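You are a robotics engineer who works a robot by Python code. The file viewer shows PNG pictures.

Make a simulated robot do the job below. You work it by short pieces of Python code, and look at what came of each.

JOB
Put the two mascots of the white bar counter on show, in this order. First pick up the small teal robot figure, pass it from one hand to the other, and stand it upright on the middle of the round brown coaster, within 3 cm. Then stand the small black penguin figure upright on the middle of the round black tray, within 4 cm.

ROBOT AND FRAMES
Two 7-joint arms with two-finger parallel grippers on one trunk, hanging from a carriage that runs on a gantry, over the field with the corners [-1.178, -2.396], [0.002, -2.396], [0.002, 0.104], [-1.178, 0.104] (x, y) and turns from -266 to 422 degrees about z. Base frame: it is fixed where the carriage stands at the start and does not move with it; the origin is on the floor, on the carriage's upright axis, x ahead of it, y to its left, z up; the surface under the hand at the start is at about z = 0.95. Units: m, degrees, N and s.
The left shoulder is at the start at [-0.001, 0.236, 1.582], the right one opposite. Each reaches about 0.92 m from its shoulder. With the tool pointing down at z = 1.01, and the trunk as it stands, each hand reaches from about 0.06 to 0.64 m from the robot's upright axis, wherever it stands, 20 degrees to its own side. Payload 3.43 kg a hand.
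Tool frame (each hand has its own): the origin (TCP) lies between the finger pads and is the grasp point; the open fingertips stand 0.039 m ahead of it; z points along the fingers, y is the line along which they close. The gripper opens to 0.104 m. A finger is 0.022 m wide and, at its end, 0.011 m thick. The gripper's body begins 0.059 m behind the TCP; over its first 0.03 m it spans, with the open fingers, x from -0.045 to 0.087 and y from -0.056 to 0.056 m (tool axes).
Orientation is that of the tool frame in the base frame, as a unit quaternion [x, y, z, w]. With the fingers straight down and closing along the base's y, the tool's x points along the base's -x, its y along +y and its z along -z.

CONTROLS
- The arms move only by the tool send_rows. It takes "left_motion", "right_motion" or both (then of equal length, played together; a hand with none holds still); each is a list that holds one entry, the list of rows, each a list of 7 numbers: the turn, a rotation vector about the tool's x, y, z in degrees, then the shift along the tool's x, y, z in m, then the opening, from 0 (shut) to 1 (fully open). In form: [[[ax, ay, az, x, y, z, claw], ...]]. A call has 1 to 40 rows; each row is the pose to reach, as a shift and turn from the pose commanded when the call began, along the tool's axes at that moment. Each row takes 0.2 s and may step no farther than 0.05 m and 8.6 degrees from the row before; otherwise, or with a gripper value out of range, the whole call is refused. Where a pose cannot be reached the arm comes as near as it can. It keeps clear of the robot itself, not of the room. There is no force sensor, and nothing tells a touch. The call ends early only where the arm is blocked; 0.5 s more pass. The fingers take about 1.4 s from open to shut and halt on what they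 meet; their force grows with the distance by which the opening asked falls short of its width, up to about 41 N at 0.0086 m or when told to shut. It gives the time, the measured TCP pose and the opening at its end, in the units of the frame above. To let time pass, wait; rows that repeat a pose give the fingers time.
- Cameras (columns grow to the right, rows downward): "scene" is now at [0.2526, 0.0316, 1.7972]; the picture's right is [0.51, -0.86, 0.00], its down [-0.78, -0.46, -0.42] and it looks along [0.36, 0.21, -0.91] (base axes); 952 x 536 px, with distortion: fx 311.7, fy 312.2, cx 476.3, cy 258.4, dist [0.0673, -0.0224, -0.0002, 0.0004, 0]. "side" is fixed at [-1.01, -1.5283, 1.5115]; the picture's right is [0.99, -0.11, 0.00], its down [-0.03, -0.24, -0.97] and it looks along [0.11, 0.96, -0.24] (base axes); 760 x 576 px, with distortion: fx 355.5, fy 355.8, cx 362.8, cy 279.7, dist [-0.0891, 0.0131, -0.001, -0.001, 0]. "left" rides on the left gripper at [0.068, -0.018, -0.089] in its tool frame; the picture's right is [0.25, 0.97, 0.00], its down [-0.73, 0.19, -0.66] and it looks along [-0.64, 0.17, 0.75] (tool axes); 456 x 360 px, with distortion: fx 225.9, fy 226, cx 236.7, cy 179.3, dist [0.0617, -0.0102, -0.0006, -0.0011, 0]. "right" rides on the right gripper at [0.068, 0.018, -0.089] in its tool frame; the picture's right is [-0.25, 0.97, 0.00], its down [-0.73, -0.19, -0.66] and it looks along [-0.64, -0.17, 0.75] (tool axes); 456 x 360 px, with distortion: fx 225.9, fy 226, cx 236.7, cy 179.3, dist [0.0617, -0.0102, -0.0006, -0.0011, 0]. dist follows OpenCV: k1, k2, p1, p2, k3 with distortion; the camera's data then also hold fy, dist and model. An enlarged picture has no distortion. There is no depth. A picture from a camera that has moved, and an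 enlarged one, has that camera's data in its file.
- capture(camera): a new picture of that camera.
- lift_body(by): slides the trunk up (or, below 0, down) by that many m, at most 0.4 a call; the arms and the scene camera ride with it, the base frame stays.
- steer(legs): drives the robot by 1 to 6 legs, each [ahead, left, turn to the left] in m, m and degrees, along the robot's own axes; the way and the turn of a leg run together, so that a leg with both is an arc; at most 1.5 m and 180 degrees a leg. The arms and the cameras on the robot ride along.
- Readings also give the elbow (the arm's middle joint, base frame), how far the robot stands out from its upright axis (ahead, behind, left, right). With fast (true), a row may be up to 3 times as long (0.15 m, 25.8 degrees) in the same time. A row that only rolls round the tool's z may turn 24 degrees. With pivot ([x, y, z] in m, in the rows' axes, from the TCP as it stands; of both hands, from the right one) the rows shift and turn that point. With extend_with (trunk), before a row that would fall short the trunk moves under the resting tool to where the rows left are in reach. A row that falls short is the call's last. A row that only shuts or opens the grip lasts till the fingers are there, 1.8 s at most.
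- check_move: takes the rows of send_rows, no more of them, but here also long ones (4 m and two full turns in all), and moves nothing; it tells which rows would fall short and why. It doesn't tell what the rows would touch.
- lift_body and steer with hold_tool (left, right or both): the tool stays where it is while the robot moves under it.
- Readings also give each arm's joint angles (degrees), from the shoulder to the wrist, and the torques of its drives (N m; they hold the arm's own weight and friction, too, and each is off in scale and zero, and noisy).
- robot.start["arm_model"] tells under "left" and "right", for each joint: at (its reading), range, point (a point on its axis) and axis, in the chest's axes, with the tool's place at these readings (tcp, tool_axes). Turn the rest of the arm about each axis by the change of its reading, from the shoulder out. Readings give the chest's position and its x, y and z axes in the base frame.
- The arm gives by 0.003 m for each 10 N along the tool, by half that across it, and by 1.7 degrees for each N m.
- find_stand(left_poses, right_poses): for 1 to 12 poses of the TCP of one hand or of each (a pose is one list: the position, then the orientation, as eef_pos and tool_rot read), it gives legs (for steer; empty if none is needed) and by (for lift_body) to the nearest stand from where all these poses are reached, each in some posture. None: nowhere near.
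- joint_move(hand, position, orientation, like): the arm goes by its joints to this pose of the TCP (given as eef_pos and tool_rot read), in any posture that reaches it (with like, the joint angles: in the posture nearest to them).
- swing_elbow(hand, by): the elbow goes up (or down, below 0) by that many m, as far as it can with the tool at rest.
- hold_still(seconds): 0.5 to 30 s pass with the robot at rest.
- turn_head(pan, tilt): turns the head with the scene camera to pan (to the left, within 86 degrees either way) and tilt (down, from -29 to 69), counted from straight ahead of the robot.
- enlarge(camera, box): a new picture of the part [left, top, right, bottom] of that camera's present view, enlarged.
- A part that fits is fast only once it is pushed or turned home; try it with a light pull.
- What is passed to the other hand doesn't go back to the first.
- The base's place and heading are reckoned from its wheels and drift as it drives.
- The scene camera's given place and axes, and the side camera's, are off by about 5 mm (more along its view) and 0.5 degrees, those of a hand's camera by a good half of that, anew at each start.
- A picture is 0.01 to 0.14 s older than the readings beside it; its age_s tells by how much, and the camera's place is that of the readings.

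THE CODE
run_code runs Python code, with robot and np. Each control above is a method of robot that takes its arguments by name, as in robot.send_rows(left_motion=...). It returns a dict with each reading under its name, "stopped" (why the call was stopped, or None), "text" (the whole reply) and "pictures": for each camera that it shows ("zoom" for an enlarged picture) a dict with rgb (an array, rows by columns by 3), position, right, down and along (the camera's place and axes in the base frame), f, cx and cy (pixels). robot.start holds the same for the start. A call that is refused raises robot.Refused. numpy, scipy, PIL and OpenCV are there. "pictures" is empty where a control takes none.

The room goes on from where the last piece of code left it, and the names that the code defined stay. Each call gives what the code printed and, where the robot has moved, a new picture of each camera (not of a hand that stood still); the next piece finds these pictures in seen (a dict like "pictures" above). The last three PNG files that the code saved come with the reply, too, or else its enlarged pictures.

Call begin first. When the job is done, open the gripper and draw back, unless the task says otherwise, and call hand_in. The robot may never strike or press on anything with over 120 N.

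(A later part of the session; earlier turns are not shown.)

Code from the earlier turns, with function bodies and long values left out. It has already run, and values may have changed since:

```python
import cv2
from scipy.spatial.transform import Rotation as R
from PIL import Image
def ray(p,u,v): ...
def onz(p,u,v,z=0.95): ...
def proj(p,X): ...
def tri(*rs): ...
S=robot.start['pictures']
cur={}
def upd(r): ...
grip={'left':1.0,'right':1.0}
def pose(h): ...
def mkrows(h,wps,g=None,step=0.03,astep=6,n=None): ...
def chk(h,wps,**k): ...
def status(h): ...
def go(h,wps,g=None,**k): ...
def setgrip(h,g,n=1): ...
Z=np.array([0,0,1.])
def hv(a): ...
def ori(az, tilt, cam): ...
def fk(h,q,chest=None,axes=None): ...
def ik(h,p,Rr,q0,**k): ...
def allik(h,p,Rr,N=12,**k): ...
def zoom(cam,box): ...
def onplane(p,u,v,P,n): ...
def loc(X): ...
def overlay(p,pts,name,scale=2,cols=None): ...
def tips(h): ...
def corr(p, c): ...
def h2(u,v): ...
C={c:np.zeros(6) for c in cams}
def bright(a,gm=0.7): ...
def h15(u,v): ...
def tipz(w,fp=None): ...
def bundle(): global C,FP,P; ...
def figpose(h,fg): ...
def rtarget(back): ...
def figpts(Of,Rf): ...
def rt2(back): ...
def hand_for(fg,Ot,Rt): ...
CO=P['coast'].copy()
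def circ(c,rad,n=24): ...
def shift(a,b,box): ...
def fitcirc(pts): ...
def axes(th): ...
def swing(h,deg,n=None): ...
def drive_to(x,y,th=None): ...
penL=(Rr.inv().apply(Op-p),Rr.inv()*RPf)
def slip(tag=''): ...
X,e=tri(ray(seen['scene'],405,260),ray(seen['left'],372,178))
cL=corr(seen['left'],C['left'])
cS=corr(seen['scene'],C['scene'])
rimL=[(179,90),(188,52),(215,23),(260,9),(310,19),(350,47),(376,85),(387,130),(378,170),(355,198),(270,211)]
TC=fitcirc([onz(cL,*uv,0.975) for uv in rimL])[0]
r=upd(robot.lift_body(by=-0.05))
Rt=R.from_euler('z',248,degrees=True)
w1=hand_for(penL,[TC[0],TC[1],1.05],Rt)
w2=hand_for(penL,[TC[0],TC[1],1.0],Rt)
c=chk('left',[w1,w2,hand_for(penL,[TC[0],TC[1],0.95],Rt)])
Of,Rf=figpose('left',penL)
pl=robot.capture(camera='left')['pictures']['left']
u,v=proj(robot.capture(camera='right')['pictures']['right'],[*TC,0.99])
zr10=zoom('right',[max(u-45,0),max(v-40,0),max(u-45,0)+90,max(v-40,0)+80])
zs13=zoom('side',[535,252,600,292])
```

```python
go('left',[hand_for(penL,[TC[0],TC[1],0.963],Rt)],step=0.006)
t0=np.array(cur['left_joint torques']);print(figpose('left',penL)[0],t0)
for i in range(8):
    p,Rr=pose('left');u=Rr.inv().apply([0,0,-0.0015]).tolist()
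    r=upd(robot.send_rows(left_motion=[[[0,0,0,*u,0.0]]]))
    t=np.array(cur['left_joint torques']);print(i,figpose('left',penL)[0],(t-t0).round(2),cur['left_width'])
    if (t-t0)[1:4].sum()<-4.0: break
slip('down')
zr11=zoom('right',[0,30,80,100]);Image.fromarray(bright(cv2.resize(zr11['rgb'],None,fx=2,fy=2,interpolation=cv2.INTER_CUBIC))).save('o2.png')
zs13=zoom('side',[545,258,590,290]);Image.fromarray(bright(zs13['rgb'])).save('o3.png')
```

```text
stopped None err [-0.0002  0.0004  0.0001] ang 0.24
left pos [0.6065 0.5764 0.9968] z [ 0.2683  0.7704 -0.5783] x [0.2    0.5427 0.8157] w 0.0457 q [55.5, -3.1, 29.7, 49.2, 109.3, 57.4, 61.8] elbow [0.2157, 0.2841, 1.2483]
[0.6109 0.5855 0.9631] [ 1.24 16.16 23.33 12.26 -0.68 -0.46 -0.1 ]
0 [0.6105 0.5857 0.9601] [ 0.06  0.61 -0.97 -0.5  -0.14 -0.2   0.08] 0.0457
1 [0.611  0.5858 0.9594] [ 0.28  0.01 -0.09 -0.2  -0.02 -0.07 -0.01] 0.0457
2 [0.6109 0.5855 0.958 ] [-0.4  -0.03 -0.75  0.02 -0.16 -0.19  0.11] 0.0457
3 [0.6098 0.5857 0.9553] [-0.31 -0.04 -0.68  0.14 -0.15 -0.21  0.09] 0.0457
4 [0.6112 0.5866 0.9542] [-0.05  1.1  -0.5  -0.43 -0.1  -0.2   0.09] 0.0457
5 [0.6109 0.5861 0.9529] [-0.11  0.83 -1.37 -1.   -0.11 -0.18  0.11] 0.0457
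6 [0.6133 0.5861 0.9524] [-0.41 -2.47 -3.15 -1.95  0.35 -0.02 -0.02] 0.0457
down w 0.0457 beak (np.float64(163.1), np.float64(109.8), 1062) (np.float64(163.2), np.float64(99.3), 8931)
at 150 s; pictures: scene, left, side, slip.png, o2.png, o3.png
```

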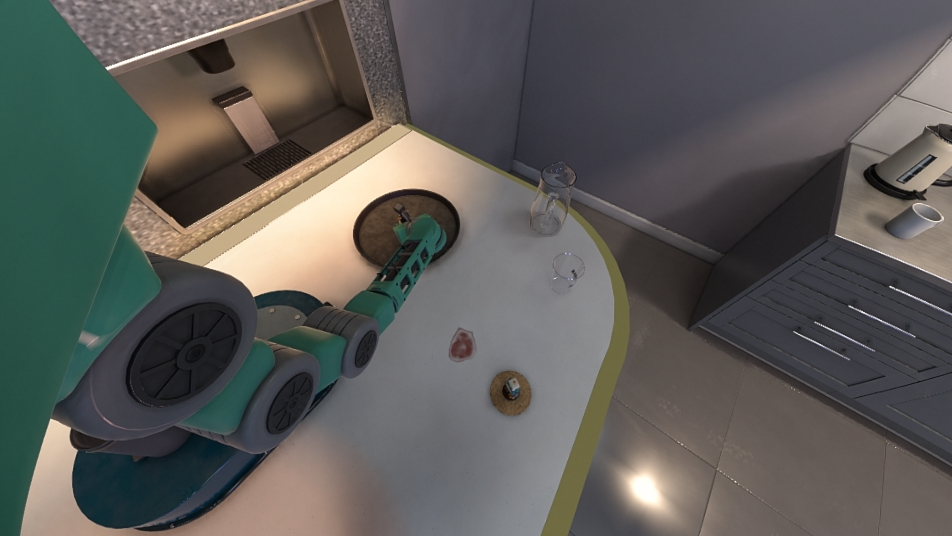

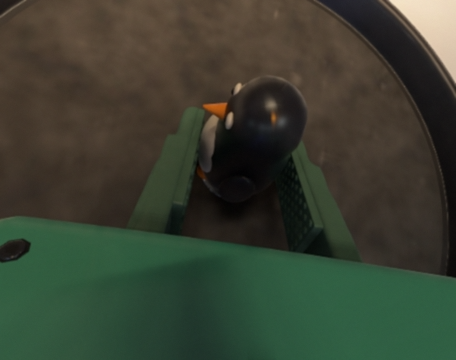

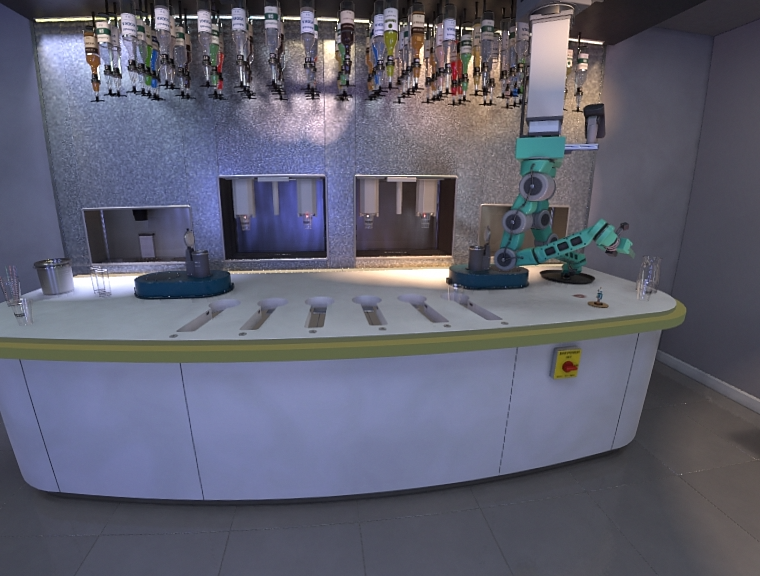

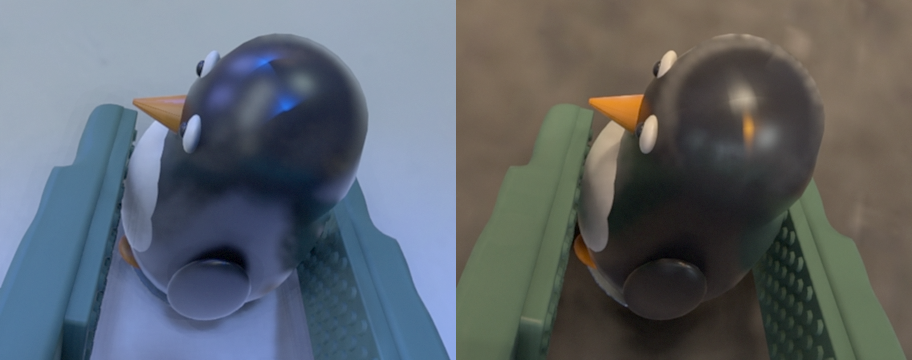

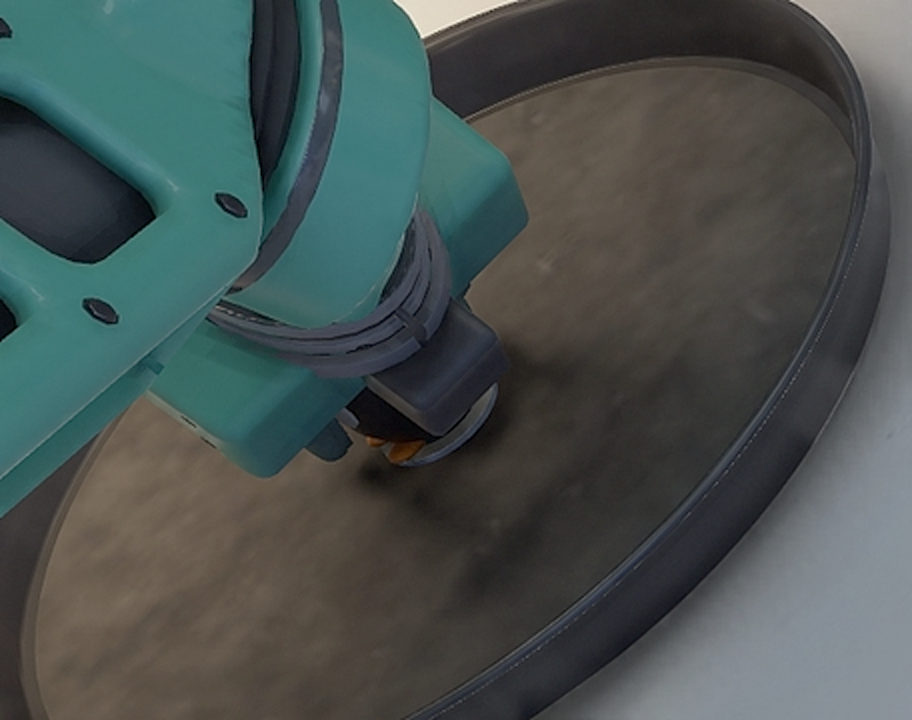

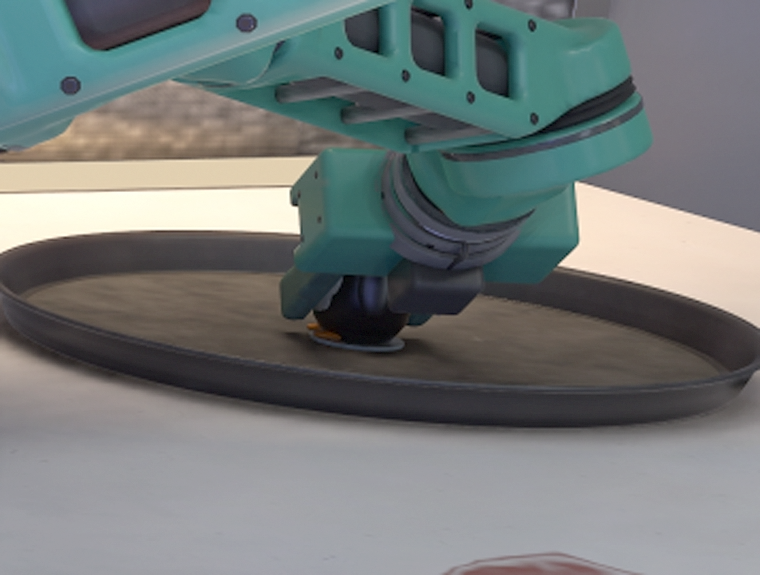

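```python
p,Rr=pose('left');u=Rr.inv().apply([0,0,0.0008]).tolist()
r=upd(robot.send_rows(left_motion=[[[0,0,0,*u,g_] for g_ in (0.0,0.42,0.5,0.72,0.72)]]));grip['left']=0.72
status('left')
if cur['left_width']>0.07:
    p,Rr=pose('left')
    go('left',[(p-Rr.apply([0,0,0.05]),None),(p-Rr.apply([0,0,0.11])+[0,0,0.02],None)],step=0.012)
    p,Rr=pose('left')
    go('left',[(p+[-0.03,-0.03,0.14],None)],g=1.0,step=0.025)
setgrip('right',1.0)
upd(robot.hold_still(seconds=2))
pl=robot.capture(camera='left')['pictures']['left'];overlay(corr(pl,C['left']),circ([*TC,0.975],0.174,48)+circ([*TC,0.953],0.04,16),'o.png')
zs14=zoom('side',[535,255,620,315]);Image.fromarray(bright(zs14['rgb'])).save('o3.png')
zr12=zoom('right',[0,20,110,120]);Image.fromarray(bright(cv2.resize(zr12['rgb'],None,fx=2,fy=2,interpolation=cv2.INTER_CUBIC))).save('o2.png')
```

```text
left pos [0.6056 0.5764 0.9857] z [ 0.2719  0.7688 -0.5789] x [0.1982 0.5439 0.8154] w 0.0743 q [55.7, -1.8, 28.3, 47.9, 109.0, 56.1, 63.5] elbow [0.2203, 0.2851, 1.247]
stopped None err [ 0.0004 -0.      0.0007] ang None
left pos [0.5761 0.4918 1.0701] z [ 0.2727  0.7688 -0.5784] x [0.1995 0.543  0.8157] w 0.0743 q [45.9, -22.7, 41.7, 68.6, 107.8, 75.1, 51.5] elbow [0.1512, 0.2542, 1.251]
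stopped None err [0.0015 0.0007 0.0001] ang None
left pos [0.5476 0.4625 1.2102] z [ 0.2727  0.7688 -0.5784] x [0.1995 0.543  0.8157] w 0.1038 q [42.2, -36.7, 56.4, 86.2, 104.2, 93.9, 32.2] elbow [0.1194, 0.2472, 1.2667]
stopped None
right pos [ 0.2136 -0.2638  1.2821] z [ 0.8484  0.3128 -0.4269] x [0.3992 0.1514 0.9043] w 0.1039 q [13.2, -24.3, 2.0, 140.9, 89.0, -102.0, 156.7] elbow [-0.2001, -0.0727, 1.2253]
at 160 s; pictures: scene, right, left, side, o.png, o3.png, o2.png
```

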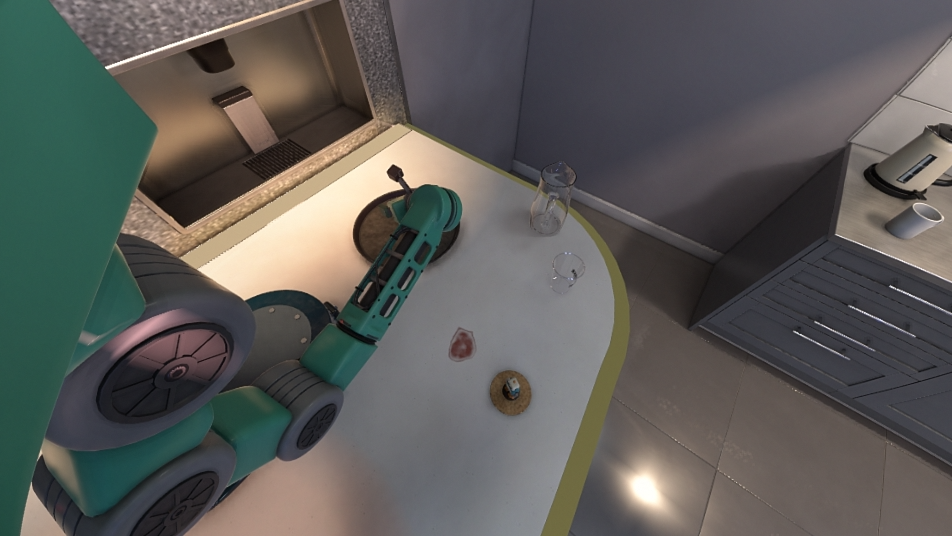

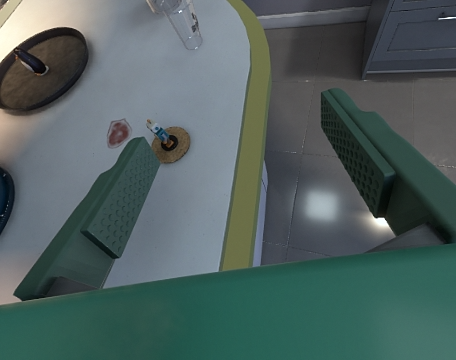

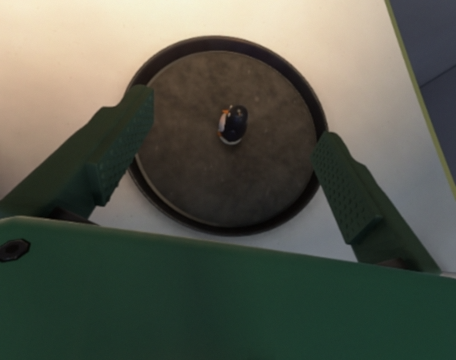

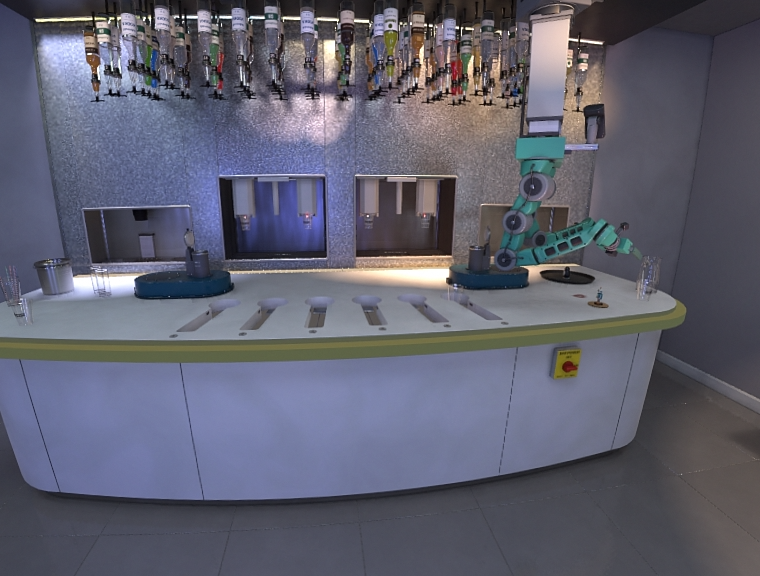

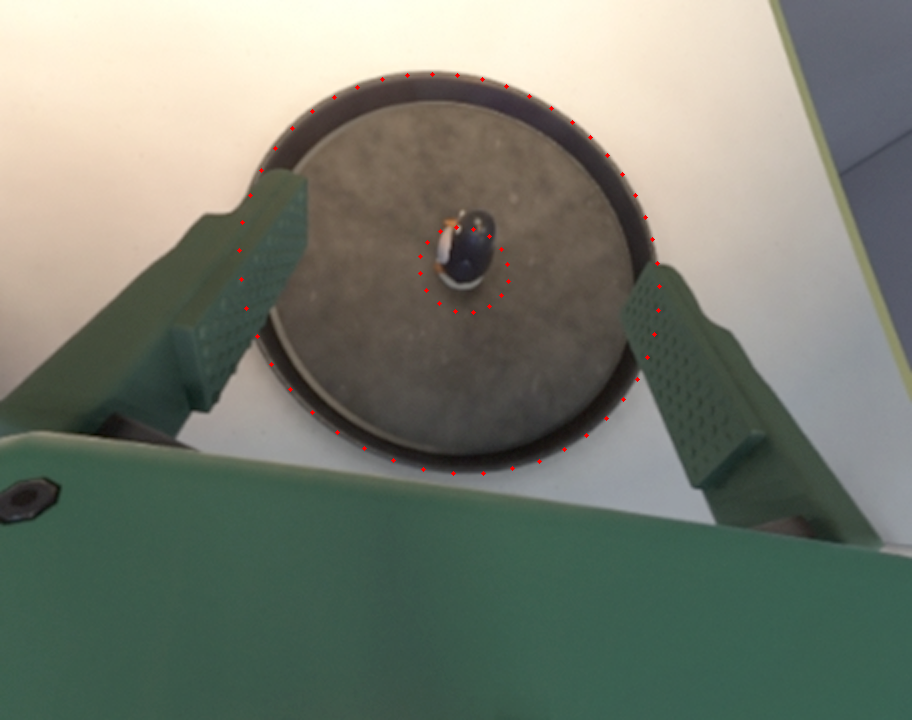

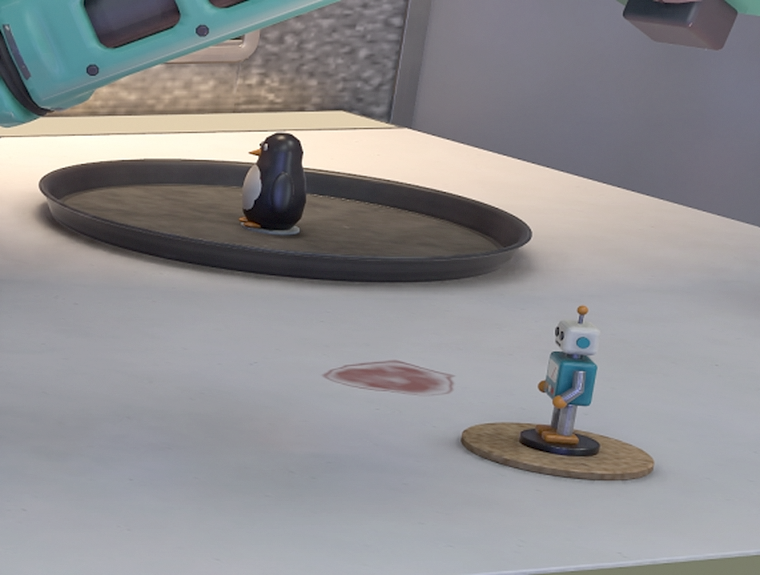

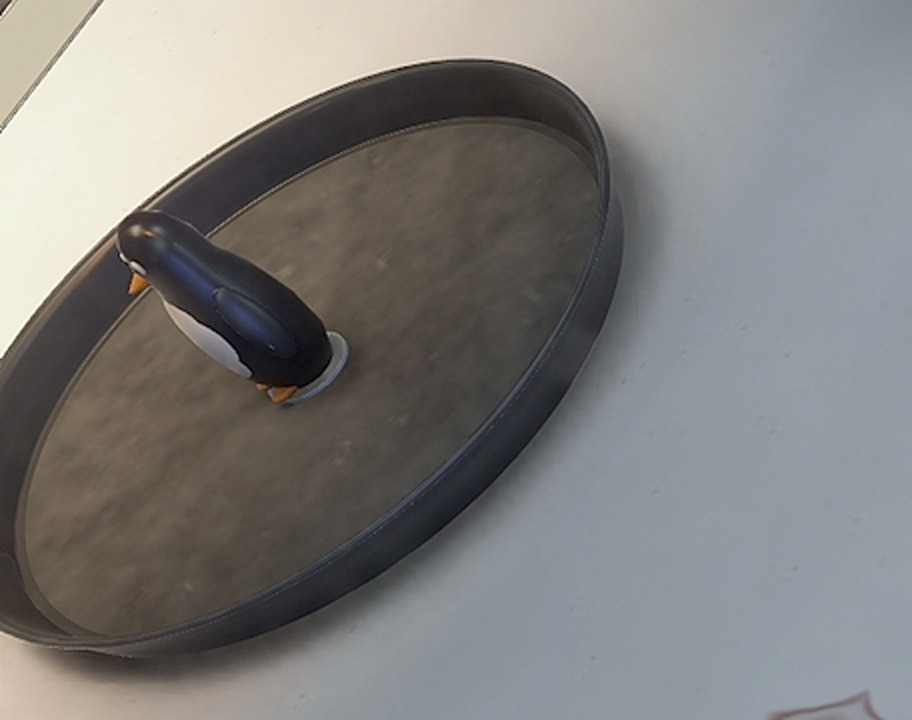

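```python
c12=corr(zr12,C['right'])
tr=fitcirc([onz(c12,*h2(*uv),0.975) for uv in [(470,58),(570,88),(608,170),(570,320),(450,465),(300,580),(100,645),(60,270),(200,155),(330,90)]])
pb=fitcirc([onz(c12,*h2(*uv),0.954) for uv in [(333,331),(348,348),(338,375),(315,395),(290,403),(270,395)]])
print('tray',tr,'penguin',pb,'off',np.linalg.norm(tr[0]-pb[0]))
c14=corr(zs14,C['side'])
print('robot off',onz(c14,559.5,441,0.959)-onz(c14,557.5,448,0.955))
now=robot.capture(camera='side')['pictures']['side']['rgb'];st=S['side']['rgb']
Image.fromarray(bright(cv2.resize(np.vstack([st[215:390,0:700],now[215:390,0:700]]),None,fx=2,fy=2,interpolation=cv2.INTER_CUBIC))).save('o.png')
zf=zoom('scene',[480,362,542,424]);Image.fromarray(bright(zf['rgb'])).save('o2.png')
```

```text
tray (array([0.6167, 0.5888]), np.float64(0.1793), np.float64(0.004)) penguin (array([0.6174, 0.5892]), np.float64(0.0221), np.float64(0.0012)) off 0.0008435409540826178
robot off [0.002  0.0016 0.004 ]
at 160 s; pictures: o.png, o2.png
```

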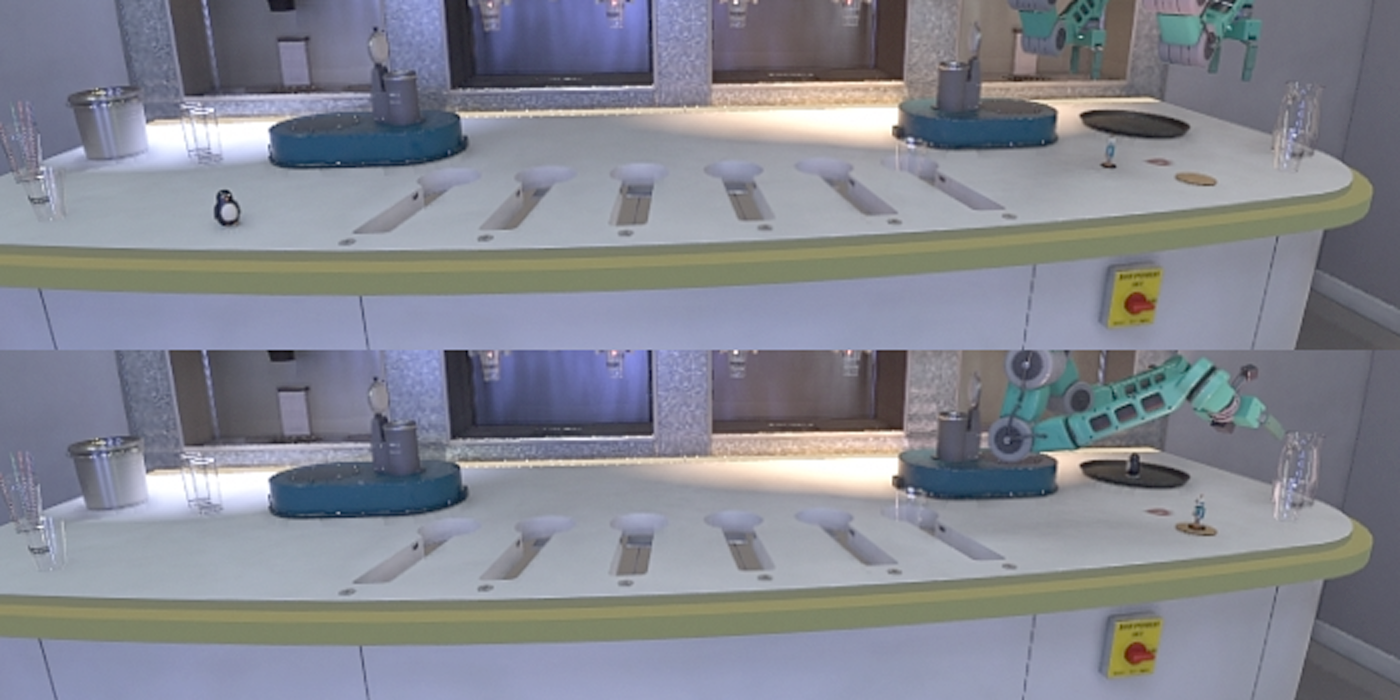

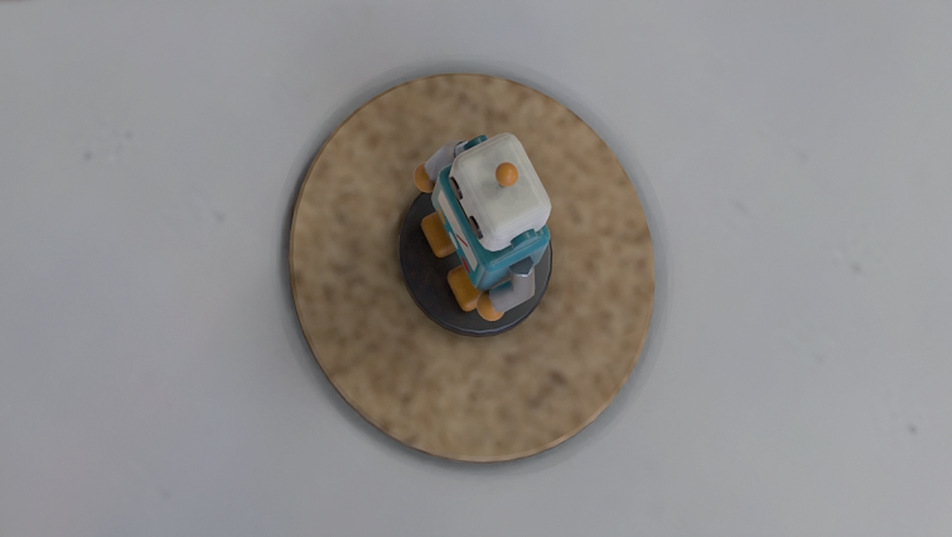

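Request:
hand_in()

```text
Handed in.
```

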